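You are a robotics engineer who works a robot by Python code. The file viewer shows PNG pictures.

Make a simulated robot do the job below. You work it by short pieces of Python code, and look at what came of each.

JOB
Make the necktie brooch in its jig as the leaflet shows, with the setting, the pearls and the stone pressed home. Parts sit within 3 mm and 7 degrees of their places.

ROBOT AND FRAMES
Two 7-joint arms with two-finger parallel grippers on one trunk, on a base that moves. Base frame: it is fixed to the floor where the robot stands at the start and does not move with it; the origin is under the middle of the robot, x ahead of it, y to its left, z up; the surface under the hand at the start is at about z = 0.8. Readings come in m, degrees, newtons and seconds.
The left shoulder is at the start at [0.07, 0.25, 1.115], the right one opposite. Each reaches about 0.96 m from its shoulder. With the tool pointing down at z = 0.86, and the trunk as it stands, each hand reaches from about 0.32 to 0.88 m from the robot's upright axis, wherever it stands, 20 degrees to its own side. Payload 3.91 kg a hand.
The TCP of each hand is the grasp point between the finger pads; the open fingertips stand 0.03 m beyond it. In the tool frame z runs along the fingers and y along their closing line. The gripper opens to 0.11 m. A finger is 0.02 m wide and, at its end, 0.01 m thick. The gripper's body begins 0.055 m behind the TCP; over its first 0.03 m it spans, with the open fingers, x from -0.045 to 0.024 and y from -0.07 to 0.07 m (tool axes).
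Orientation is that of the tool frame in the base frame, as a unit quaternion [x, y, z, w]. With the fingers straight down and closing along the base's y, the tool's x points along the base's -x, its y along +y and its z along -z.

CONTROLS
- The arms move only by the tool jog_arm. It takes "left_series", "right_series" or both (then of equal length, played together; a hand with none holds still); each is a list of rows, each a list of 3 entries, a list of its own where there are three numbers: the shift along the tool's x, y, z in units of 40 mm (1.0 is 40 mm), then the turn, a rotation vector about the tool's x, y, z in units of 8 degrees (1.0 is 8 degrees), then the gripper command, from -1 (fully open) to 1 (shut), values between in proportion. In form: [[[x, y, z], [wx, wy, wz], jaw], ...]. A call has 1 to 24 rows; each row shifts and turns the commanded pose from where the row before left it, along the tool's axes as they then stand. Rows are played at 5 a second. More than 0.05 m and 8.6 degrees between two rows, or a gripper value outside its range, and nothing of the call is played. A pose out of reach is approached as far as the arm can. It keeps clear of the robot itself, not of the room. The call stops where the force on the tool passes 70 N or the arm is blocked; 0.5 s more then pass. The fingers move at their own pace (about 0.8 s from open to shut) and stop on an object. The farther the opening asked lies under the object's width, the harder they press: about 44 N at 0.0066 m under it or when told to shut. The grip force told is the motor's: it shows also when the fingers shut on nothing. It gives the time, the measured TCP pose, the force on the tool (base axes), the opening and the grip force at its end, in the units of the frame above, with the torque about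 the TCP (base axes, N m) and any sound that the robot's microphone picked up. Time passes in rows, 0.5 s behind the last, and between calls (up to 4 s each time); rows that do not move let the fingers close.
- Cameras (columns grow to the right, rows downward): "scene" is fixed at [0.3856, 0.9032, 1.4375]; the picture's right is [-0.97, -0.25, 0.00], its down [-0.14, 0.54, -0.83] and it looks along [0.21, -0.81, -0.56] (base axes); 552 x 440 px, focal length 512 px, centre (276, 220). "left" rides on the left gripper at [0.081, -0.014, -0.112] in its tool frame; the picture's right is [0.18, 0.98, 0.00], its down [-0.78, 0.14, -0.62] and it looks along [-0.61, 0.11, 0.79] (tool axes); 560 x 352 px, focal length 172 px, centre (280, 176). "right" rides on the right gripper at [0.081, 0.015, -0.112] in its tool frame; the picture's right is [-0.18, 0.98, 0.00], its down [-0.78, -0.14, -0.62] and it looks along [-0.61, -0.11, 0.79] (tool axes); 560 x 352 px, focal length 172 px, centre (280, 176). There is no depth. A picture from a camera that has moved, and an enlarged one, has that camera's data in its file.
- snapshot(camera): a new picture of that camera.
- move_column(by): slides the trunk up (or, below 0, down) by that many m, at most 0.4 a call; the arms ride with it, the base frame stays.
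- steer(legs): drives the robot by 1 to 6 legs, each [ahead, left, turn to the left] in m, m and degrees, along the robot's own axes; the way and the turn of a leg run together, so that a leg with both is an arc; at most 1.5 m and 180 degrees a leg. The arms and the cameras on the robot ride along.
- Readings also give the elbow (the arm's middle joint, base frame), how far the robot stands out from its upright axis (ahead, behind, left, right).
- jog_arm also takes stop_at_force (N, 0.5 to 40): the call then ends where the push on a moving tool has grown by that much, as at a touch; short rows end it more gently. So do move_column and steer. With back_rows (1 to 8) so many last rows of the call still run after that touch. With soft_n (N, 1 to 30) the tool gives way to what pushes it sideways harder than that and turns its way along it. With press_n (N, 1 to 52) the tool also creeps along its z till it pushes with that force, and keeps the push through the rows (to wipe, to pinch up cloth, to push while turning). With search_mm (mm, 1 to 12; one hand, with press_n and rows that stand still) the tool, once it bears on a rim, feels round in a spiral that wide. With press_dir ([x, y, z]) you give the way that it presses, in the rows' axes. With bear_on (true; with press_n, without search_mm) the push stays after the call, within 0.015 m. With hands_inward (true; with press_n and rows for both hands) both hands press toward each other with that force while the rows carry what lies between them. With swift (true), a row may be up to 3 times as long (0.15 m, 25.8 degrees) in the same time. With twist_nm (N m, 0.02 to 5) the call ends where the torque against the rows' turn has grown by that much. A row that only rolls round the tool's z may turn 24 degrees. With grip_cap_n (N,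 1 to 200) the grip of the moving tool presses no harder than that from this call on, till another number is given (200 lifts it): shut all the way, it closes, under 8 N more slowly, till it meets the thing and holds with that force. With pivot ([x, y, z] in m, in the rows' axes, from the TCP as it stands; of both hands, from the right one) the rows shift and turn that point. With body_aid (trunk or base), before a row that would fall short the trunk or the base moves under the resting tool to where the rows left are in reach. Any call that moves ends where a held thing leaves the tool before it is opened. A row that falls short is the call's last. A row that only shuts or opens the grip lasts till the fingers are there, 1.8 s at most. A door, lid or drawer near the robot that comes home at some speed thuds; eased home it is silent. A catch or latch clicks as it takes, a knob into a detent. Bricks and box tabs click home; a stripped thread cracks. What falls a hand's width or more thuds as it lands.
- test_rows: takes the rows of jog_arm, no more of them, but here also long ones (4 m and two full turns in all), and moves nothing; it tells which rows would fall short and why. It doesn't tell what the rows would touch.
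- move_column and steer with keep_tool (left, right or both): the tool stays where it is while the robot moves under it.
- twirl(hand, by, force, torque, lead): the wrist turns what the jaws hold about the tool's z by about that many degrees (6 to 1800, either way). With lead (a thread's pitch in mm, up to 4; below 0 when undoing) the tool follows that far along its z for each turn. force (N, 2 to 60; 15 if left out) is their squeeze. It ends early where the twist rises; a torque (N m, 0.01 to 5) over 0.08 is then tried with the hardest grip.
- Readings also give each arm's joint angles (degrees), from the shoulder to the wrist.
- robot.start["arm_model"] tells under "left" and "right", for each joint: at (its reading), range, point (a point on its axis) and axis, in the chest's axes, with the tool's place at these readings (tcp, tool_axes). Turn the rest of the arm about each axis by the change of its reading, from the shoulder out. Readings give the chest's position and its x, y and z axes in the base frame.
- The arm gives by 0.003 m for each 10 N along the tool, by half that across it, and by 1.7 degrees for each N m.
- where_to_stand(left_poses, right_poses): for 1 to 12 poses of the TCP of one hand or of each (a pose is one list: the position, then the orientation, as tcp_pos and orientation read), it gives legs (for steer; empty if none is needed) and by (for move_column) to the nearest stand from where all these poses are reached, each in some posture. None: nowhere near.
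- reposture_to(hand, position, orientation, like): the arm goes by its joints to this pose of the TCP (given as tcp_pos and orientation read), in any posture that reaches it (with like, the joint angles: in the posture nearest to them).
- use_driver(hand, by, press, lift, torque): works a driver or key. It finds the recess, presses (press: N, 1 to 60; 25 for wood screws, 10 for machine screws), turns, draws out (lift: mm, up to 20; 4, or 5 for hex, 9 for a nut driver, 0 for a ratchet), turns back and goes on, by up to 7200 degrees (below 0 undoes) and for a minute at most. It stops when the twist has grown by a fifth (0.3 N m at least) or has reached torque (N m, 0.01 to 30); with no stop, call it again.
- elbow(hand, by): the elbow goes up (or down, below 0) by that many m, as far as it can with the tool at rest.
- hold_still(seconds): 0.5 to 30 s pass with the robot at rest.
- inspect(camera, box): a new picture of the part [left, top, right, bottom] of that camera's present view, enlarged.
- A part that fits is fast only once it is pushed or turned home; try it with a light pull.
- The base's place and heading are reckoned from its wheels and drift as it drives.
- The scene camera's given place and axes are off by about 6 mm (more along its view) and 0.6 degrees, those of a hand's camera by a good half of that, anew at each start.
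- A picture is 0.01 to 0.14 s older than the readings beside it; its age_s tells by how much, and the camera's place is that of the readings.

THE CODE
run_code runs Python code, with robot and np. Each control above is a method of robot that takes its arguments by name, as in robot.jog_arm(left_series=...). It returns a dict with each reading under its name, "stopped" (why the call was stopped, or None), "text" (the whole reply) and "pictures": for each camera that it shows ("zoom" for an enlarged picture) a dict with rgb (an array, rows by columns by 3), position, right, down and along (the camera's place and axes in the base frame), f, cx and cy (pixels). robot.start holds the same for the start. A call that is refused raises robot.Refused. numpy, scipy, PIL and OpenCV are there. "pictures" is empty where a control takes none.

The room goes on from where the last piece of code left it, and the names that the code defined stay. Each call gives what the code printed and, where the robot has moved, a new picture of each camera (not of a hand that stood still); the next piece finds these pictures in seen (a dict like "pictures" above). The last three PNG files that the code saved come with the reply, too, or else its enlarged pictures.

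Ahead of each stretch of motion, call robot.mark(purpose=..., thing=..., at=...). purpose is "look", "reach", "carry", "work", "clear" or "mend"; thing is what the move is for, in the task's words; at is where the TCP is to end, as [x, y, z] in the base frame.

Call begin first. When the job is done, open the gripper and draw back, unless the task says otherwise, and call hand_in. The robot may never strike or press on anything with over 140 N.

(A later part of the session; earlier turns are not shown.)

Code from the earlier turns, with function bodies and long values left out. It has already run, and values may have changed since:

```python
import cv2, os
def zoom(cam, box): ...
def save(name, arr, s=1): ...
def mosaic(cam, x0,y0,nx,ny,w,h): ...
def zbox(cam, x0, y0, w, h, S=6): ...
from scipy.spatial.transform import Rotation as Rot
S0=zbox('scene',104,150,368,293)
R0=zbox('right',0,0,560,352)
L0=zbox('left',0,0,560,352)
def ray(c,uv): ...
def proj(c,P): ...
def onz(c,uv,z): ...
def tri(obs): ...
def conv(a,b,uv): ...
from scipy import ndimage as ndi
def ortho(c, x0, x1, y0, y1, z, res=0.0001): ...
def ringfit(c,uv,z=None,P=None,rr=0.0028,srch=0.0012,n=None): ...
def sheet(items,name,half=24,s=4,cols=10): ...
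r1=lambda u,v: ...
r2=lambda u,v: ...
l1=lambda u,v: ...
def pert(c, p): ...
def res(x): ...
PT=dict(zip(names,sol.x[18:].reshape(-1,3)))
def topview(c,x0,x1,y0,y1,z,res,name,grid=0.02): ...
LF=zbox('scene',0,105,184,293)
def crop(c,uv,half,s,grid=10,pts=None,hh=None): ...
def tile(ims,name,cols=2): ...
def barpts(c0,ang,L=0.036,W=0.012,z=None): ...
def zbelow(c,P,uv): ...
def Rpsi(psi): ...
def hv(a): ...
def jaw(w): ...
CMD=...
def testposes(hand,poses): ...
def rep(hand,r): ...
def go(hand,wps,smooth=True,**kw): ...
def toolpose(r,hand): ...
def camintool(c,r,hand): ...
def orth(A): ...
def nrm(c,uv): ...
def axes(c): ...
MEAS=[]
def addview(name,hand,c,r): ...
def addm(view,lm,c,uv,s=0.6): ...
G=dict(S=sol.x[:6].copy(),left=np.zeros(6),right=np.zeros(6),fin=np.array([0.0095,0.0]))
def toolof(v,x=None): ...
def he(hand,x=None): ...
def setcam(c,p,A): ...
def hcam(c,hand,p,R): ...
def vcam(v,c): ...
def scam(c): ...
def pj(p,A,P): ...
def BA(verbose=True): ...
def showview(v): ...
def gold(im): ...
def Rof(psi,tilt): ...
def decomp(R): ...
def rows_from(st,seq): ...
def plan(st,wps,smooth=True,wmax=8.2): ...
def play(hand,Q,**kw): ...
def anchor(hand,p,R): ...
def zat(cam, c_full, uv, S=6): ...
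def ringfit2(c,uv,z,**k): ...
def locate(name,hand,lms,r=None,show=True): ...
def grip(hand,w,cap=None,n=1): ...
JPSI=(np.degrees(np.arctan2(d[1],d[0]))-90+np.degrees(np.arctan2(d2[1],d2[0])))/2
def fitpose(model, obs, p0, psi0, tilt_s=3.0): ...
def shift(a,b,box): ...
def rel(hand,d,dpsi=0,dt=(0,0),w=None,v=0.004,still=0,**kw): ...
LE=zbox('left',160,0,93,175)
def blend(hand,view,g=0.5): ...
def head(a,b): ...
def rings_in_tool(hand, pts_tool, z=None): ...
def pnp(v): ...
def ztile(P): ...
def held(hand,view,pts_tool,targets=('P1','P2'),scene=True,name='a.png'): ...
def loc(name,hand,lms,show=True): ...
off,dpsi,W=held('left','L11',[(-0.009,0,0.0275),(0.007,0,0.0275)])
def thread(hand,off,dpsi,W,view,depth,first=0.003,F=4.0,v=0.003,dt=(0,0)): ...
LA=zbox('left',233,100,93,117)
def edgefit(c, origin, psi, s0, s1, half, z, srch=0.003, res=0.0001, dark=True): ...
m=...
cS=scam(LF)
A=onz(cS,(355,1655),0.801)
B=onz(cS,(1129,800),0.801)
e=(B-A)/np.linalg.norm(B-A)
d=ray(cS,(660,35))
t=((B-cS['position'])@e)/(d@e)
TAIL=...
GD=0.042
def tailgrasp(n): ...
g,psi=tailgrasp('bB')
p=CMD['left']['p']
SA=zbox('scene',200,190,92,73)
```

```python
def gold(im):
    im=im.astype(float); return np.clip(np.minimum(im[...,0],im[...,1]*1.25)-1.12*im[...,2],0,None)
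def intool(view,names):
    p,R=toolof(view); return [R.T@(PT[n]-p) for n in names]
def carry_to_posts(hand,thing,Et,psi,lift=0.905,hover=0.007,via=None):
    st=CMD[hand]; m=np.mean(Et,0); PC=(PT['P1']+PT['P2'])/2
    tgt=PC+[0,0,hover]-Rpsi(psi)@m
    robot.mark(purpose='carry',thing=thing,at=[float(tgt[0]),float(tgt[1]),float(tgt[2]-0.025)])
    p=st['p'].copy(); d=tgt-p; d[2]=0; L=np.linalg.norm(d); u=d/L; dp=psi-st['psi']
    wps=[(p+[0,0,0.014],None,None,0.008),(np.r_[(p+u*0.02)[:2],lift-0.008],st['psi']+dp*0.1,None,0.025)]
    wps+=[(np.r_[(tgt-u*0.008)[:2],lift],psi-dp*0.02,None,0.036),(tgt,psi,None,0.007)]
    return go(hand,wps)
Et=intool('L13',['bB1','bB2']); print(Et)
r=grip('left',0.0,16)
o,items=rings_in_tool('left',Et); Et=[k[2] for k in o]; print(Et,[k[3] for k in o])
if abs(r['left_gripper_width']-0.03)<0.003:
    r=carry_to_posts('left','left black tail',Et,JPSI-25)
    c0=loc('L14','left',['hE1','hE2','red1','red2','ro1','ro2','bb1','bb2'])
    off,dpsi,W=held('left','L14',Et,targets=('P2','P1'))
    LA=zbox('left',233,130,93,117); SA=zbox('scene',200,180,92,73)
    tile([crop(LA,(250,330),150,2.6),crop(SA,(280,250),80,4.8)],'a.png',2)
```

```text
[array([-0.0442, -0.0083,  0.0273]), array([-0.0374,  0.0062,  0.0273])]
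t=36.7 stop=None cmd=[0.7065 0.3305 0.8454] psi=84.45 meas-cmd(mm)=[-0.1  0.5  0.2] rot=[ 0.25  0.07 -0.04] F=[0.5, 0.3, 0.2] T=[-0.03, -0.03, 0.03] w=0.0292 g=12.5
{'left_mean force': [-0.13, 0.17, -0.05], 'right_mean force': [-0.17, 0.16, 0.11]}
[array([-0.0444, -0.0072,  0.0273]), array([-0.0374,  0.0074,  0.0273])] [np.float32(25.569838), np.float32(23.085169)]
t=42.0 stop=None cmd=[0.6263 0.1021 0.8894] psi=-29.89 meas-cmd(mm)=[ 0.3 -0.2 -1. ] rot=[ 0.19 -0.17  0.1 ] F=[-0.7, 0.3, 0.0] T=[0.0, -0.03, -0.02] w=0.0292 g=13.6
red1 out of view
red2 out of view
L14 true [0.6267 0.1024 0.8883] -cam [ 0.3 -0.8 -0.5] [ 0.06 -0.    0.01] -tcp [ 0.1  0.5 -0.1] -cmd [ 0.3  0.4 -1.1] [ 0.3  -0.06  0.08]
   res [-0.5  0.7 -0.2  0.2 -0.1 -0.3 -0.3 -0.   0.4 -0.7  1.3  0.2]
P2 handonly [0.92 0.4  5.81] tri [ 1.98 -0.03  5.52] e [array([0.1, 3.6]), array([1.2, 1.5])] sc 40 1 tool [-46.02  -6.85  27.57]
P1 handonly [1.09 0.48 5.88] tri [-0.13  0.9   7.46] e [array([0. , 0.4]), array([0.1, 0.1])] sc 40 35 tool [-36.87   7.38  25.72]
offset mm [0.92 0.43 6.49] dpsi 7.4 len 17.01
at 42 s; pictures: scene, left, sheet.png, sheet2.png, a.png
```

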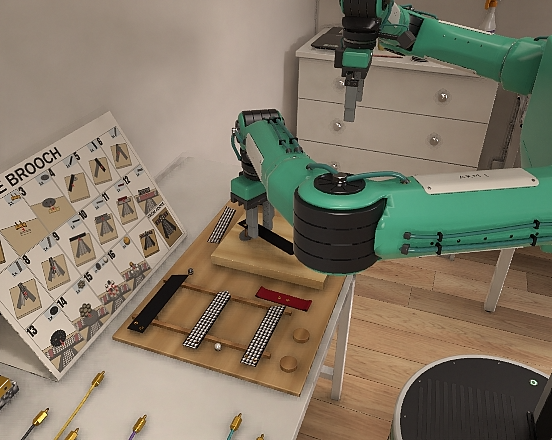

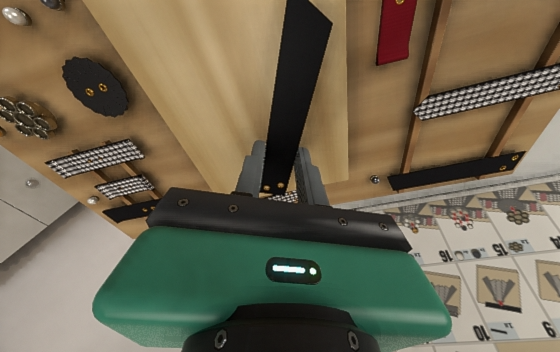

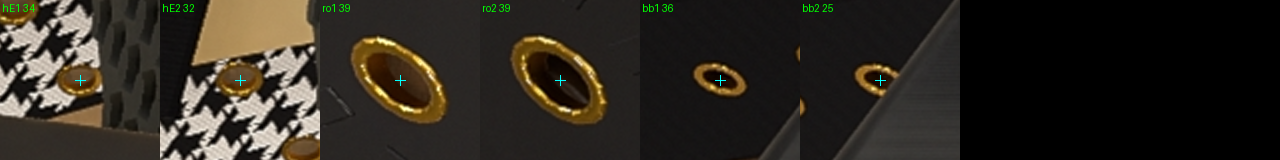

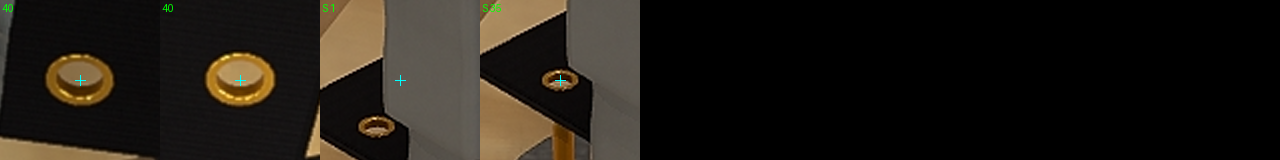

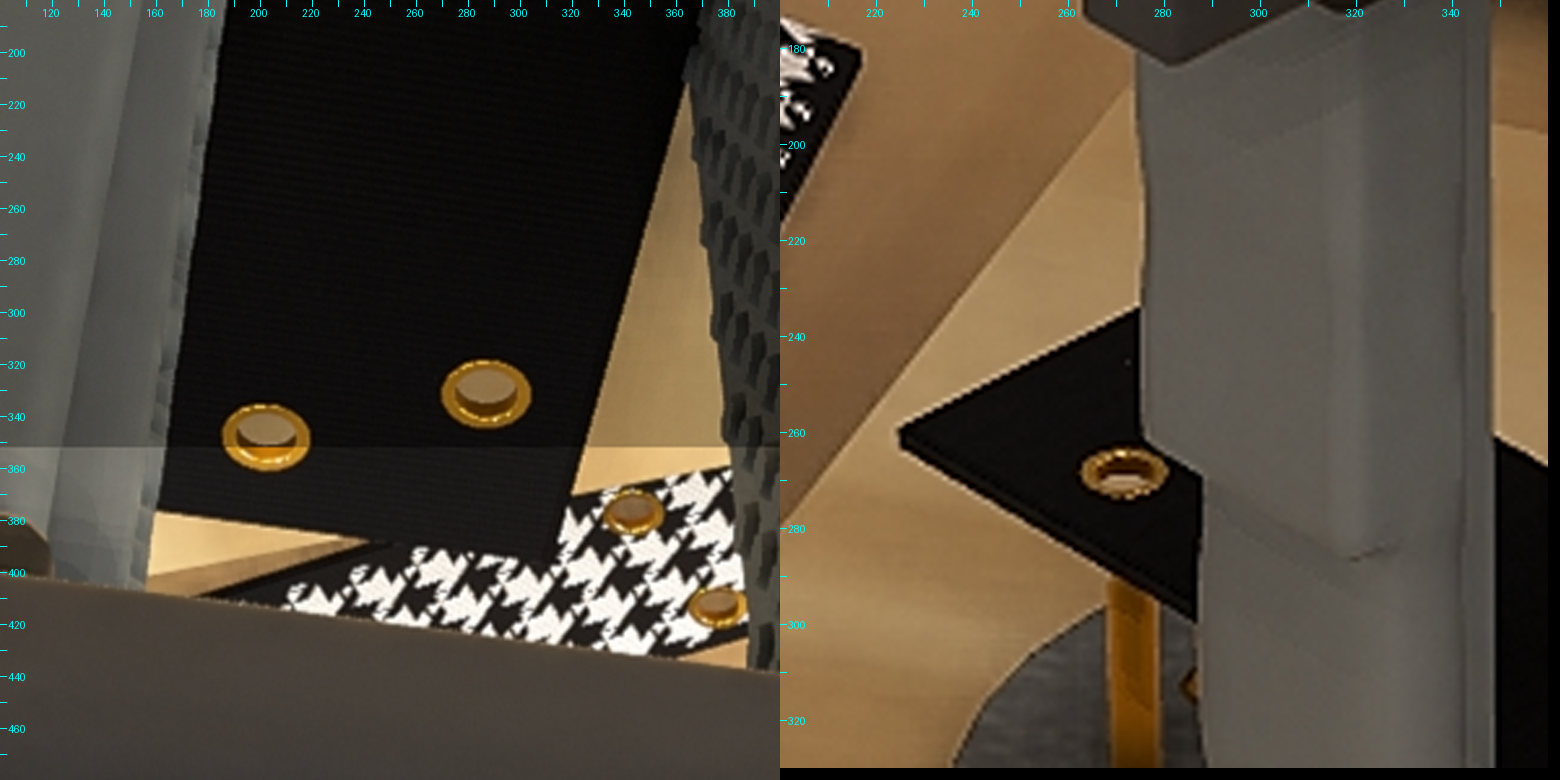

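```python
def held(hand,view,pts_tool,targets=('P1','P2'),minsc=12):
    o,items=rings_in_tool(hand,pts_tool); p,R=toolof(view)
    zs=ztile(p+R@np.mean([k[2] for k in o],0)); T=[]
    for (zt,u,Pt,sc) in o:
        W=p+R@Pt; c=vcam(view,zt); best=None
        for dz in(0,0.002,-0.002):
            Wd=onz(c,u,W[2]+dz); us,ss=ringfit2(zs,proj(zs,Wd),Wd[2],srch=0.002)
            if best is None or ss>best[1]+0.5: best=(us,ss)
        us,ss=best; items.append((zs,us,f'S {ss:.0f}'))
        W2,e=tri([(c,u),(zs,us)]); ok=ss>minsc and np.abs(e).max()<2.0
        T.append((c,u,W,W2,ok)); print('  tri tool',np.round(R.T@(W2-p)*1000,2),'e',np.abs(e).max(),'sc',round(float(sc)),round(float(ss)),ok)
    zz=[t[3][2] for t in T if t[4]] or [t[2][2] for t in T]
    out=[t[3] if t[4] else onz(t[0],t[1],np.mean(zz)) for t in T]
    if sum(t[4] for t in T)==1:
        k=0 if T[0][4] else 1; out[1-k]=out[1-k]+(out[k]-onz(T[k][0],T[k][1],zz[0]))
    for w,tg in zip(out,targets): print(' ',tg,np.round((w-PT[tg])*1000,2))
    d=out[0]-out[1]; t=PT[targets[0]]-PT[targets[1]]
    dpsi=np.degrees(np.arctan2(d[1],d[0])-np.arctan2(t[1],t[0])); dpsi=(dpsi+180)%360-180
    off=np.mean(out,0)-np.mean([PT[t_] for t_ in targets],0)
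    print('offset mm',np.round(off*1000,2),'dpsi',round(dpsi,2),'len',round(np.linalg.norm(d)*1000,2),'tool yaw',round(decomp(R)[0],2))
    sheet(items,'sheet2.png',half=40,s=2,cols=8)
    return off,dpsi,out
off,dpsi,W=held('left','L14',Et,targets=('P2','P1'))
p,R=toolof('L14'); SB=scam(zbox('scene',225,195,92,73))
pts=[proj(SB,p+R@np.array([x_,s*0.015,0.0276])) for x_ in np.arange(-0.05,0.11,0.005) for s in(-1,1)]
tile([crop(SB,(276,220),276,2.5,grid=0,pts=pts,hh=220)],'a.png',1)
```

```text
tri tool [-46.12  -6.87  28.04] e 2.2 sc 40 1 False
  tri tool [-36.87   7.38  25.72] e 0.4 sc 40 35 True
  P2 [-0.34  1.02  7.46]
  P1 [-0.13  0.9   7.46]
offset mm [-0.24  0.96  7.46] dpsi -0.78 len 15.89 tool yaw -29.81
at 42 s; pictures: sheet2.png, a.png
```

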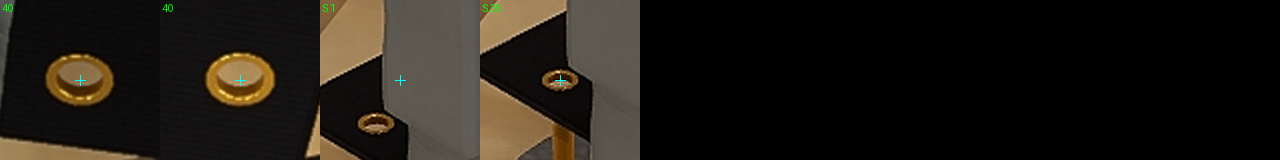

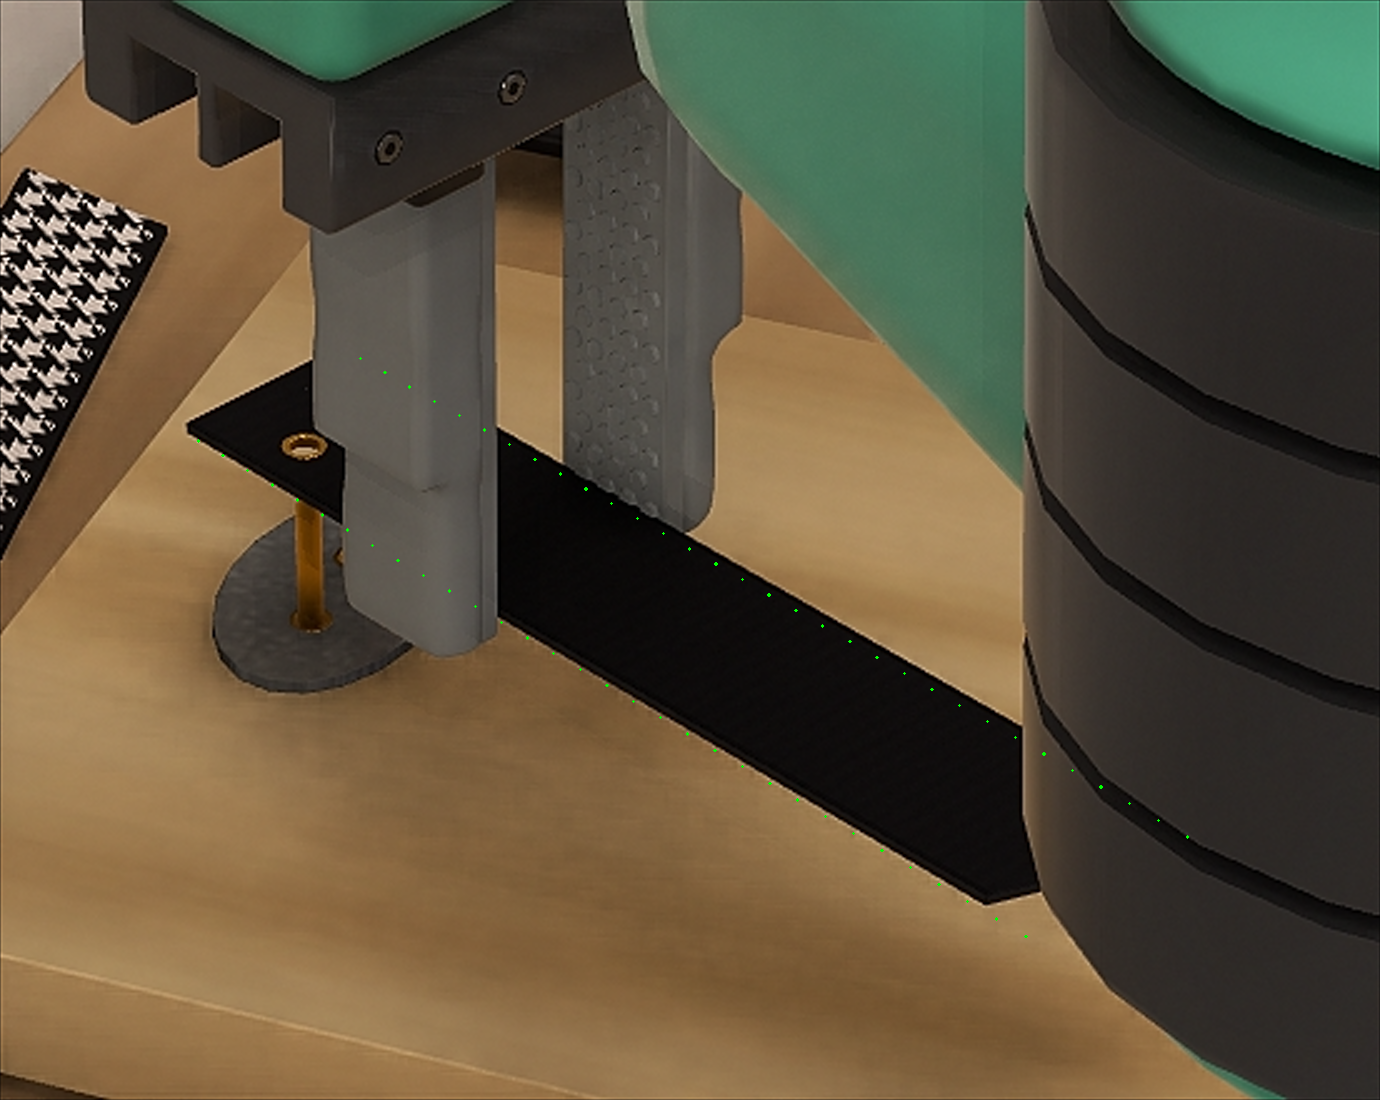

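```python
def fingerpts(view,w):
    p,R=toolof(view); return [p+R@np.array([sx*G['fin'][0],sy*(w/2+G['fin'][1]),z]) for sx in(-1,1) for sy in(-1,1) for z in(0.03,0.027,0.024)]
pts=[proj(SB,P) for P in fingerpts('L14',0.0292)]
tile([crop(SB,(185,235),50,8,pts=pts),crop(SB,(255,195),50,8,pts=pts)],'a.png',2)
```

```text
at 42 s; pictures: a.png
```

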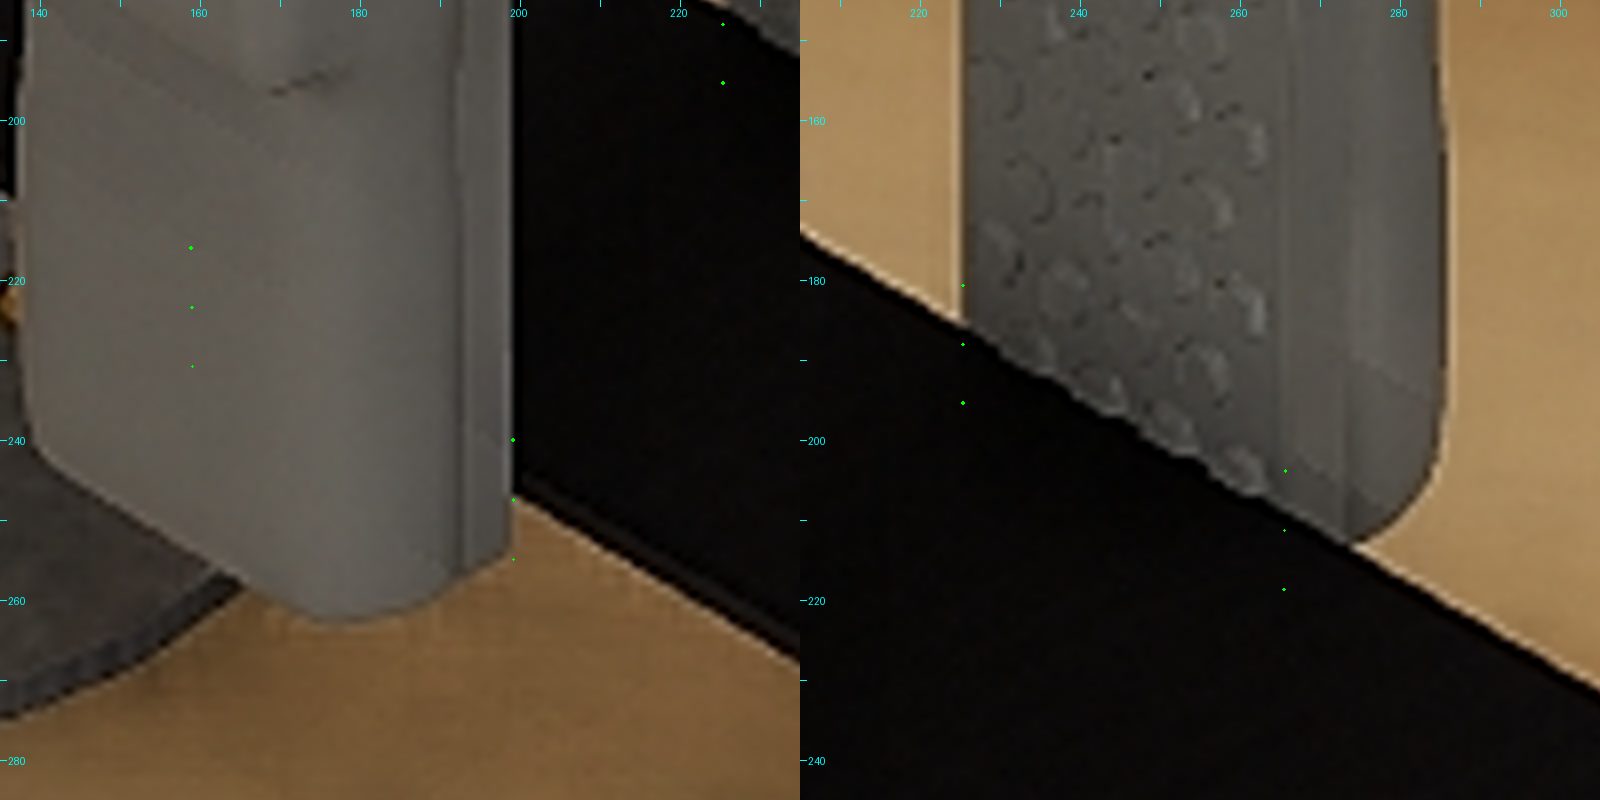

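```python
r=thread('left',off,0.0,W,'L14',0.0280)
c0=loc('L15','left',['hE2','ro1','ro2','bb1','lb1','lb2'],False)
LA=zbox('left',233,130,93,117); SB=scam(zbox('scene',225,205,92,73))
pts=[proj(SB,P) for P in fingerpts('L15',0.0292)]
tile([crop(LA,(250,330),150,2.6),crop(SB,(200,220),130,3,pts=pts)],'a.png',2)
```

```text
t=44.8 stop=stopped in row 10 (left hand): the force on the tool changed by as much as was asked; the commanded pose now lies on the row's line, as far along as the tool got cmd=[0.6266 0.1011 0.8614] psi=-29.89 meas-cmd(mm)=[-1.9  0.5 -0.2] rot=[ 0.08 -0.14  0.1 ] F=[0.4, -0.7, 0.3] T=[-0.01, -0.02, 0.04] w=0.0292 g=13.2
L15 true [0.6251 0.102  0.8606] -cam [-1.2 -1.1  0.1] [0.05 0.01 0.04] -tcp [ 0.4  0.4 -0.6] -cmd [-1.5  0.8 -0.8] [ 0.21 -0.05  0.2 ]
   res [-0.7 -0.2 -0.6  0.1 -1.1 -0.2  0.9 -0.5  3.9  0.7]
at 45 s; pictures: scene, left, a.png
```

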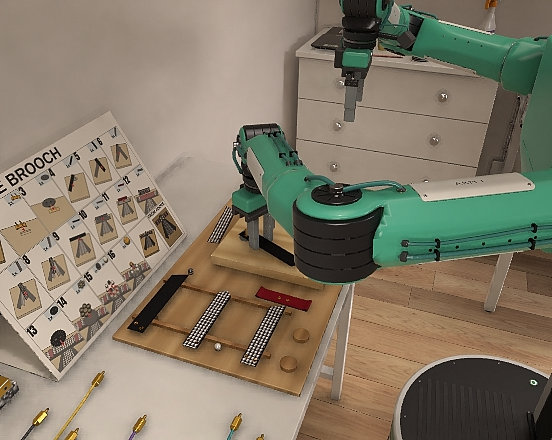

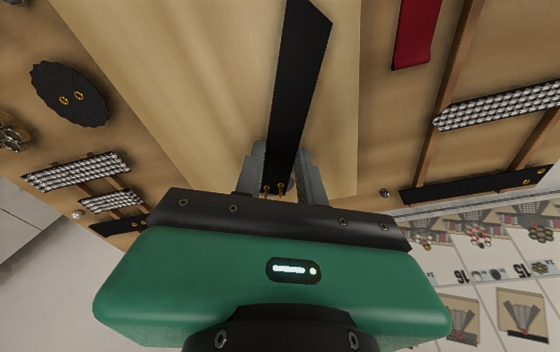

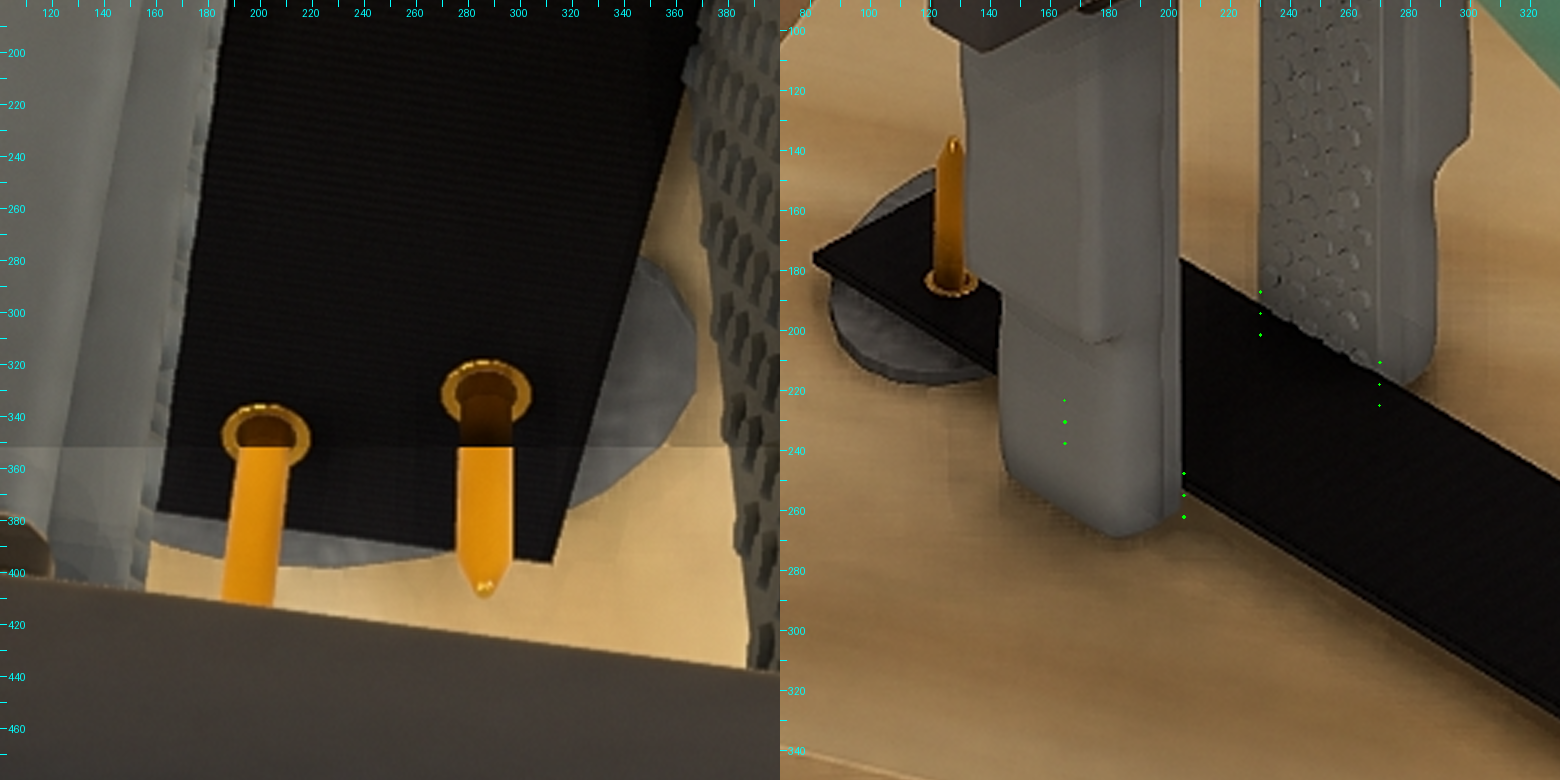

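```python
def release_and_reach(hand,thing_done,wopen,thing,g,psi,w,rise=0.036,top=0.905):
    st=CMD[hand]; p=st['p'].copy()
    robot.mark(purpose='clear',thing=thing_done,at=[float(p[0]),float(p[1]),float(p[2]+rise)])
    grip(hand,wopen)
    return reach(hand,thing,g,psi,w,rise,top)
def reach(hand,thing,g,psi,w,rise=0.036,top=0.905,app=0.018):
    st=CMD[hand]; p=st['p'].copy(); g=np.array(g,float)
    robot.mark(purpose='reach',thing=thing,at=g.tolist())
    d=g-p; d[2]=0; u=d/np.linalg.norm(d); dp=psi-st['psi']; top=max(top,p[2]+rise)
    wps=[(p+[0,0,rise*0.6],None,None,0.012)] if rise>0 else []
    wps+=[(np.r_[(p+u*0.015)[:2],top],st['psi']+0.08*dp,None,0.025),(np.r_[(g-u*0.015)[:2],max(g[2]+0.045,top-0.01)],psi-0.04*dp,w,0.036),(g+[0,0,app],psi,w,0.022),(g,psi,w,0.007)]
    return go(hand,wps)
def scenefingers(view,w,half=110,s=3.5):
    p,R=toolof(view); z=ztile(p+R@[0,0,0.025]); return crop(z,proj(z,p+R@[0,0,0.025]),half,s,pts=[proj(z,P) for P in fingerpts(view,w)])
def handtile(hand,half=200,s=2,v=140):
    z=zbox(hand,233,v-58.6,93,117); return crop(z,(280,352),half,s,grid=20)
blend('left','L15',0.5); CMD['left']['p'][2]=0.8606
g,psi=tailgrasp('bA'); g[2]+=0.0008
r=release_and_reach('left','left black tail',0.039,'right black tail',g,psi,0.040)
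c0=loc('L16','left',['bA1','bA2','red1','red2','hC1','hC2','hD1','hD2'])
tile([handtile('left',v=160),scenefingers('L16',r['left_gripper_width'])],'a.png')
```

```text
t=45.3 stop=None cmd=[0.6259 0.1015 0.8606] psi=-29.79 meas-cmd(mm)=[-1.3 -0.2  0.6] rot=[ 0.08 -0.14 -0.  ] F=[0.2, 0.2, 0.9] T=[0.02, 0.0, -0.01] w=0.0393 g=0.0
{'left_mean force': [0.16, -0.01, 0.04], 'right_mean force': [-0.56, 0.26, 0.4]}
t=49.9 stop=None cmd=[0.7581 0.3269 0.8462] psi=85.00 meas-cmd(mm)=[-1.9 -0.   0.9] rot=[ 0.08  0.08 -0.27] F=[0.8, 0.1, -0.3] T=[0.03, 0.0, 0.03] w=0.0393 g=0.1
red1 out of view
red2 out of view
L16 true [0.7588 0.3266 0.8479] -cam [-0.4 -1.   1.1] [ 0.01  0.15 -0.  ] -tcp [ 2.6 -0.3  0.8] -cmd [ 0.6 -0.3  1.7] [ 0.1   0.01 -0.24]
   res [ 0.1 -1.2  0.   1.  -0.7 -0.2 -0.8 -0.5  0.4  0.7  0.7  0.3]
at 50 s; pictures: scene, left, sheet.png, a.png
```

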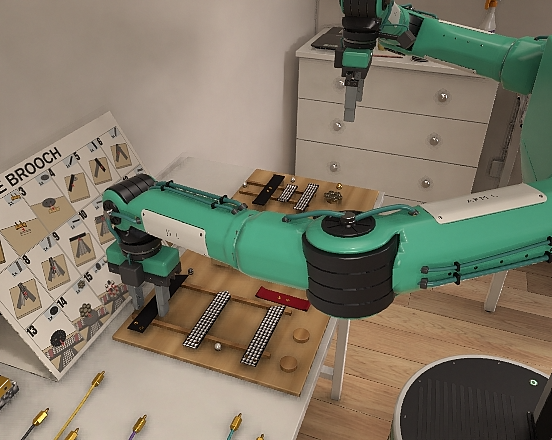

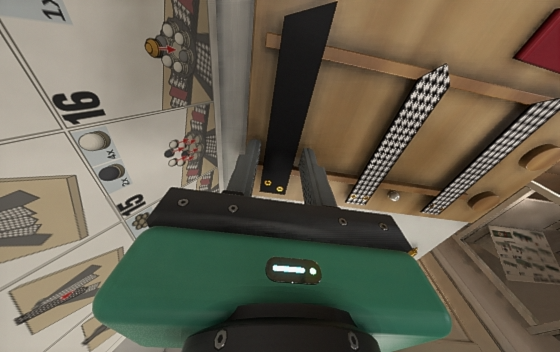

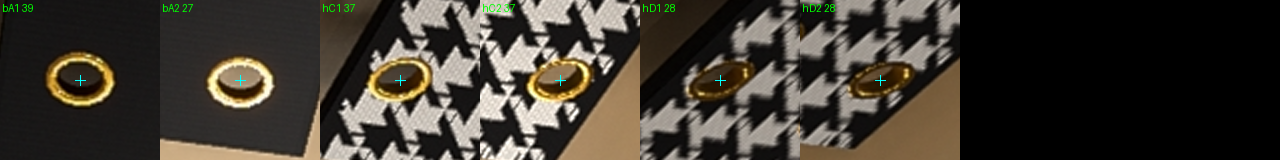

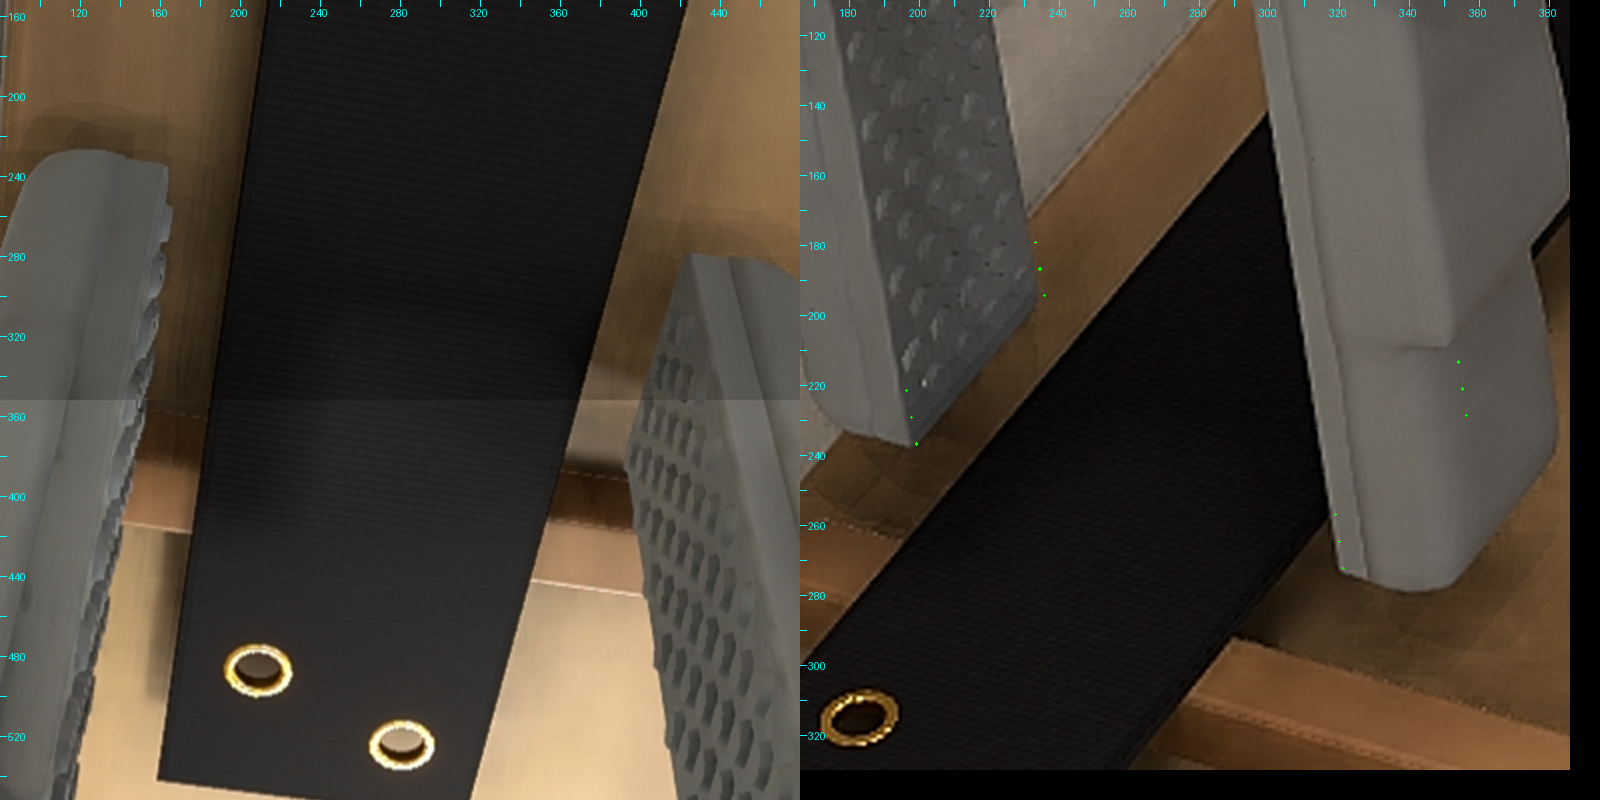

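```python
r=rel('left',[-0.0005,0,-0.003],v=0.002)
c0=loc('L17','left',['bA1','bA2','hC1','hC2','hD1','hD2'],False)
print(intool('L17',['bA1','bA2']))
tile([scenefingers('L17',r['left_gripper_width'])],'a.png',1)
```

```text
t=50.8 stop=None cmd=[0.7576 0.3269 0.8432] psi=85.00 meas-cmd(mm)=[-1.1 -0.   1. ] rot=[ 0.25  0.07 -0.27] F=[0.5, 0.2, 0.5] T=[0.0, 0.0, -0.01] w=0.0393 g=0.1
L17 true [0.7583 0.3268 0.8444] -cam [-2.  -1.  -0.2] [ 0.02  0.07 -0.04] -tcp [ 1.8 -0.1  0.2] -cmd [ 0.7 -0.1  1.2] [ 0.12  0.04 -0.19]
   res [-0.5 -2.   1.1  1.6 -0.4 -0.3 -0.4 -0.9  0.2  0.6  0.1  0.8]
[array([-0.0387, -0.0073,  0.0262]), array([-0.0454,  0.0073,  0.0263])]
at 51 s; pictures: scene, left, a.png
```

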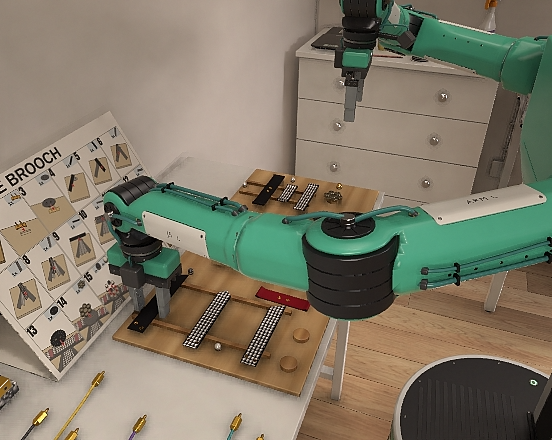

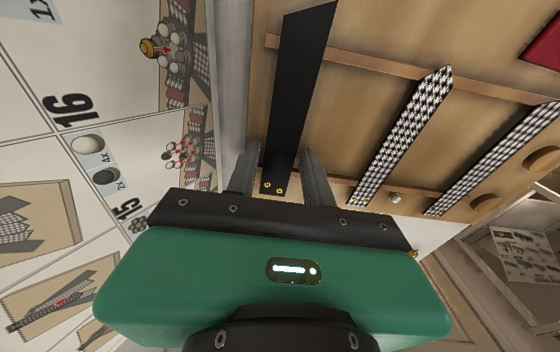

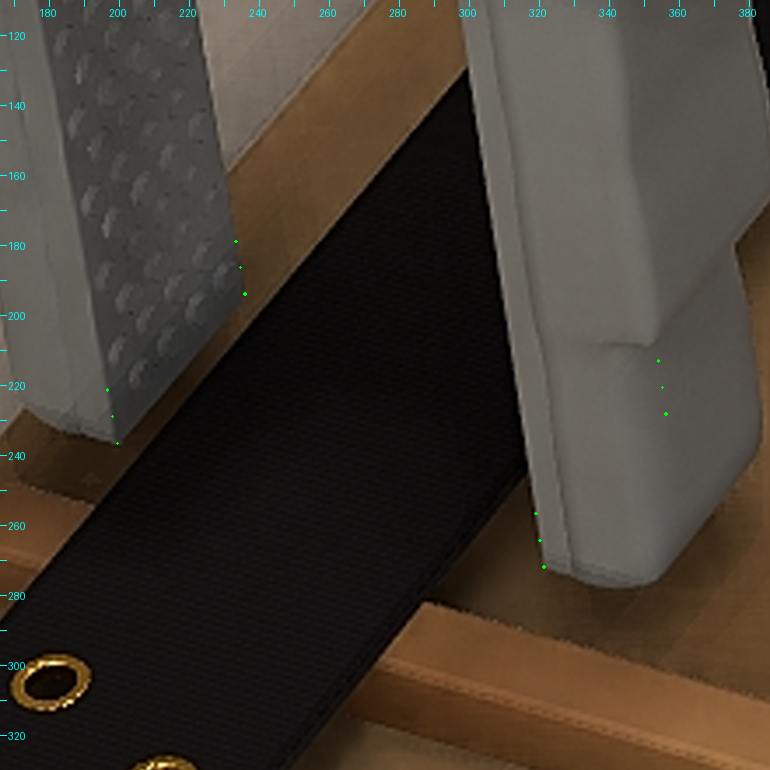

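```python
Et=intool('L17',['bA1','bA2'])
r=grip('left',0.0,16)
o,items=rings_in_tool('left',Et); Et=[k[2] for k in o]; print(Et,[k[3] for k in o])
blend('left','L17',0.4)
if abs(r['left_gripper_width']-0.03)<0.003:
    r=carry_to_posts('left','right black tail',Et,JPSI+25)
    c0=loc('L18','left',['hE1','hE2','red1','red2','ro1','ro2','bb1','bb2','lb1','lb2'])
    off,dpsi,W=held('left','L18',Et,targets=('P2','P1'))
    SB=scam(zbox('scene',215,195,92,73))
    tile([handtile('left',v=160),crop(SB,(276,220),276,1.6,grid=0,hh=220,pts=[proj(SB,P) for P in fingerpts('L18',0.0292)])],'a.png')
```

```text
t=52.7 stop=None cmd=[0.7576 0.3269 0.8432] psi=85.00 meas-cmd(mm)=[ 0.1 -1.6  0.5] rot=[ 0.    0.   -0.27] F=[0.4, 0.1, 0.1] T=[0.0, -0.03, -0.01] w=0.0293 g=13.5
{'left_mean force': [-0.14, 0.11, 0.33], 'right_mean force': [-0.06, -0.1, -0.01]}
[array([-0.0395, -0.0071,  0.0262]), array([-0.0458,  0.0072,  0.0263])] [np.float32(38.85053), np.float32(21.133554)]
t=57.1 stop=None cmd=[0.6219 0.0671 0.8883] psi=20.11 meas-cmd(mm)=[-1.2 -2.2 -0. ] rot=[0.23 0.04 0.18] F=[-0.2, 0.3, 0.3] T=[0.01, 0.01, 0.01] w=0.0293 g=13.5
ro1 out of view
ro2 out of view
lb1 out of view
lb2 out of view
L18 true [0.6219 0.0653 0.8876] -cam [-0.2 -0.2 -0.1] [ 0.05 -0.01 -0.06] -tcp [ 1.2  0.4 -0.7] -cmd [-0.  -1.7 -0.8] [ 0.13  0.19 -0.04]
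   res [-0.4  0.2  0.2  0.2  0.6 -0.2 -0.4 -0.1]
  tri tool [-39.08  -7.27  25.62] e 1.0 sc 40 35 True
  tri tool [-45.78   7.27  25.42] e 1.1 sc 39 34 True
  P2 [-0.26 -1.82  6.76]
  P1 [-0.2  -1.82  6.99]
offset mm [-0.23 -1.82  6.87] dpsi -0.21 len 16.01 tool yaw 20.07
at 57 s; pictures: scene, left, sheet.png, sheet2.png, a.png
```

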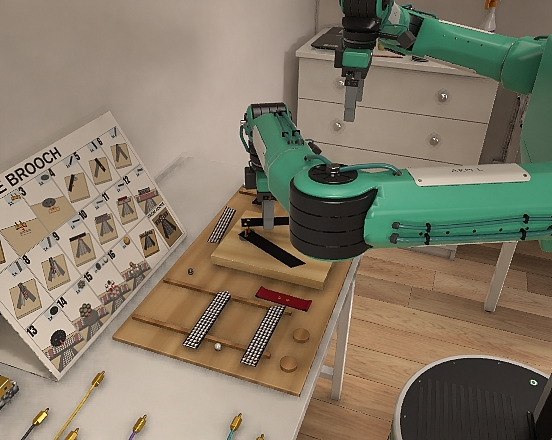

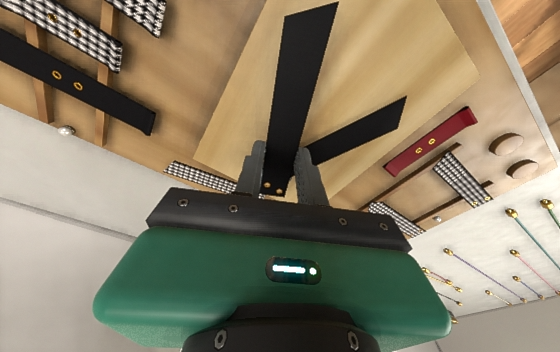

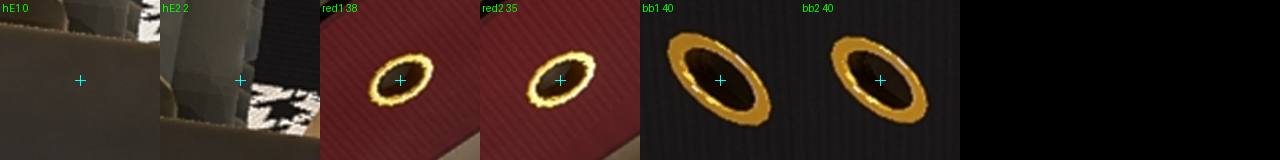

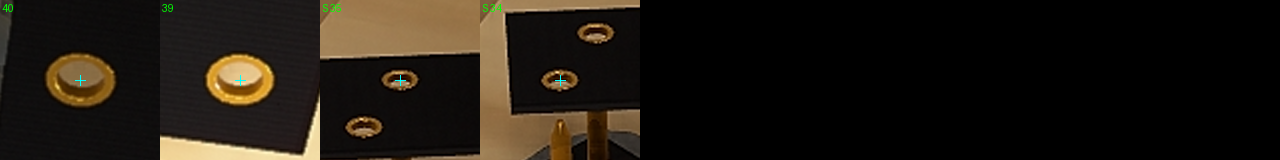

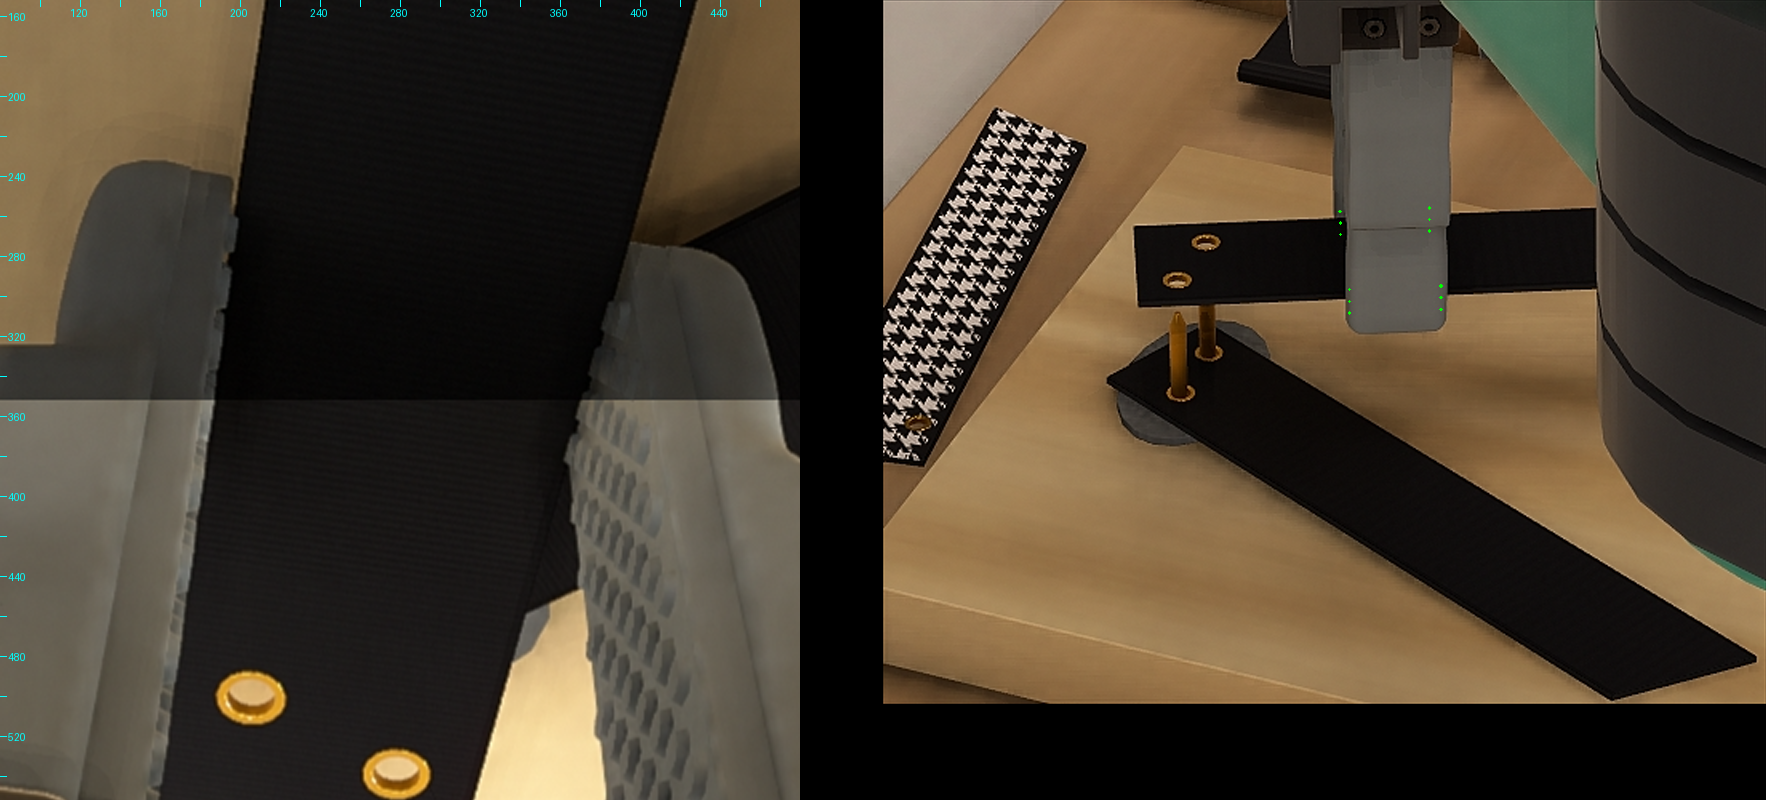

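```python
PC=(PT['P1']+PT['P2'])/2
print(edgefit(SB,PC,JPSI+155,0.04,0.12,0.015,0.8325),JPSI+155)
def postpts(z):
    return [proj(z,PT[k]+[0,0,-d]+s*0.00175*np.array([z['right'][0],z['right'][1],0])*(d>0)) for k in('P1','P2') for d in(0,0.005,0.012,0.019) for s in(-1,1)]
tile([crop(SB,proj(SB,PC-[0,0,0.008]),50,8,pts=postpts(SB))],'a.png',1)
```

```text
{'off': array([-14.89,  16.69]), 'ang': array([149.73, 149.65])} 150.1060423952556
at 57 s; pictures: a.png
```

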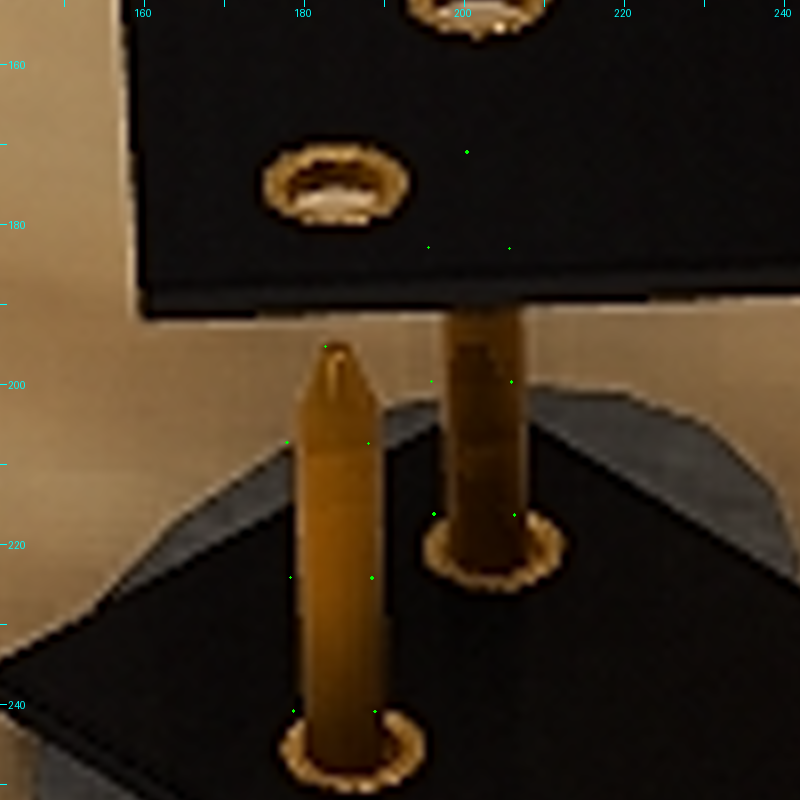

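```python
MEAS[:]=[m for m in MEAS if m[1] not in('P1','P2')]
sh=np.array([-0.0005,-0.0001,0]); PT['P1']=PT['P1']+sh; PT['P2']=PT['P2']+sh; off=off-sh
r=thread('left',off,0.0,W,'L18',0.0232)
c0=loc('L19','left',['red1','red2','bb1','bb2'],False)
SB=scam(zbox('scene',215,195,92,73))
tile([handtile('left',v=160),crop(SB,(276,220),276,1.6,grid=0,hh=220,pts=[proj(SB,P) for P in fingerpts('L19',0.0292)]+postpts(SB))],'a.png')
```

```text
t=59.2 stop=None cmd=[0.6216 0.0688 0.8651] psi=20.11 meas-cmd(mm)=[-0.4 -1.6  0.6] rot=[ 0.21  0.15 -0.07] F=[0.0, -1.0, 0.4] T=[-0.03, -0.02, -0.06] w=0.0293 g=13.4
L19 true [0.6216 0.0679 0.8648] -cam [0.5 0.7 0.7] [ 0.08  0.01 -0.12] -tcp [ 0.4  0.7 -0.9] -cmd [-0.  -0.9 -0.4] [ 0.13  0.2  -0.13]
   res [-0.1  0.1 -0.   0.5  0.3 -0.3 -0.2 -0. ]
at 59 s; pictures: scene, left, a.png
```

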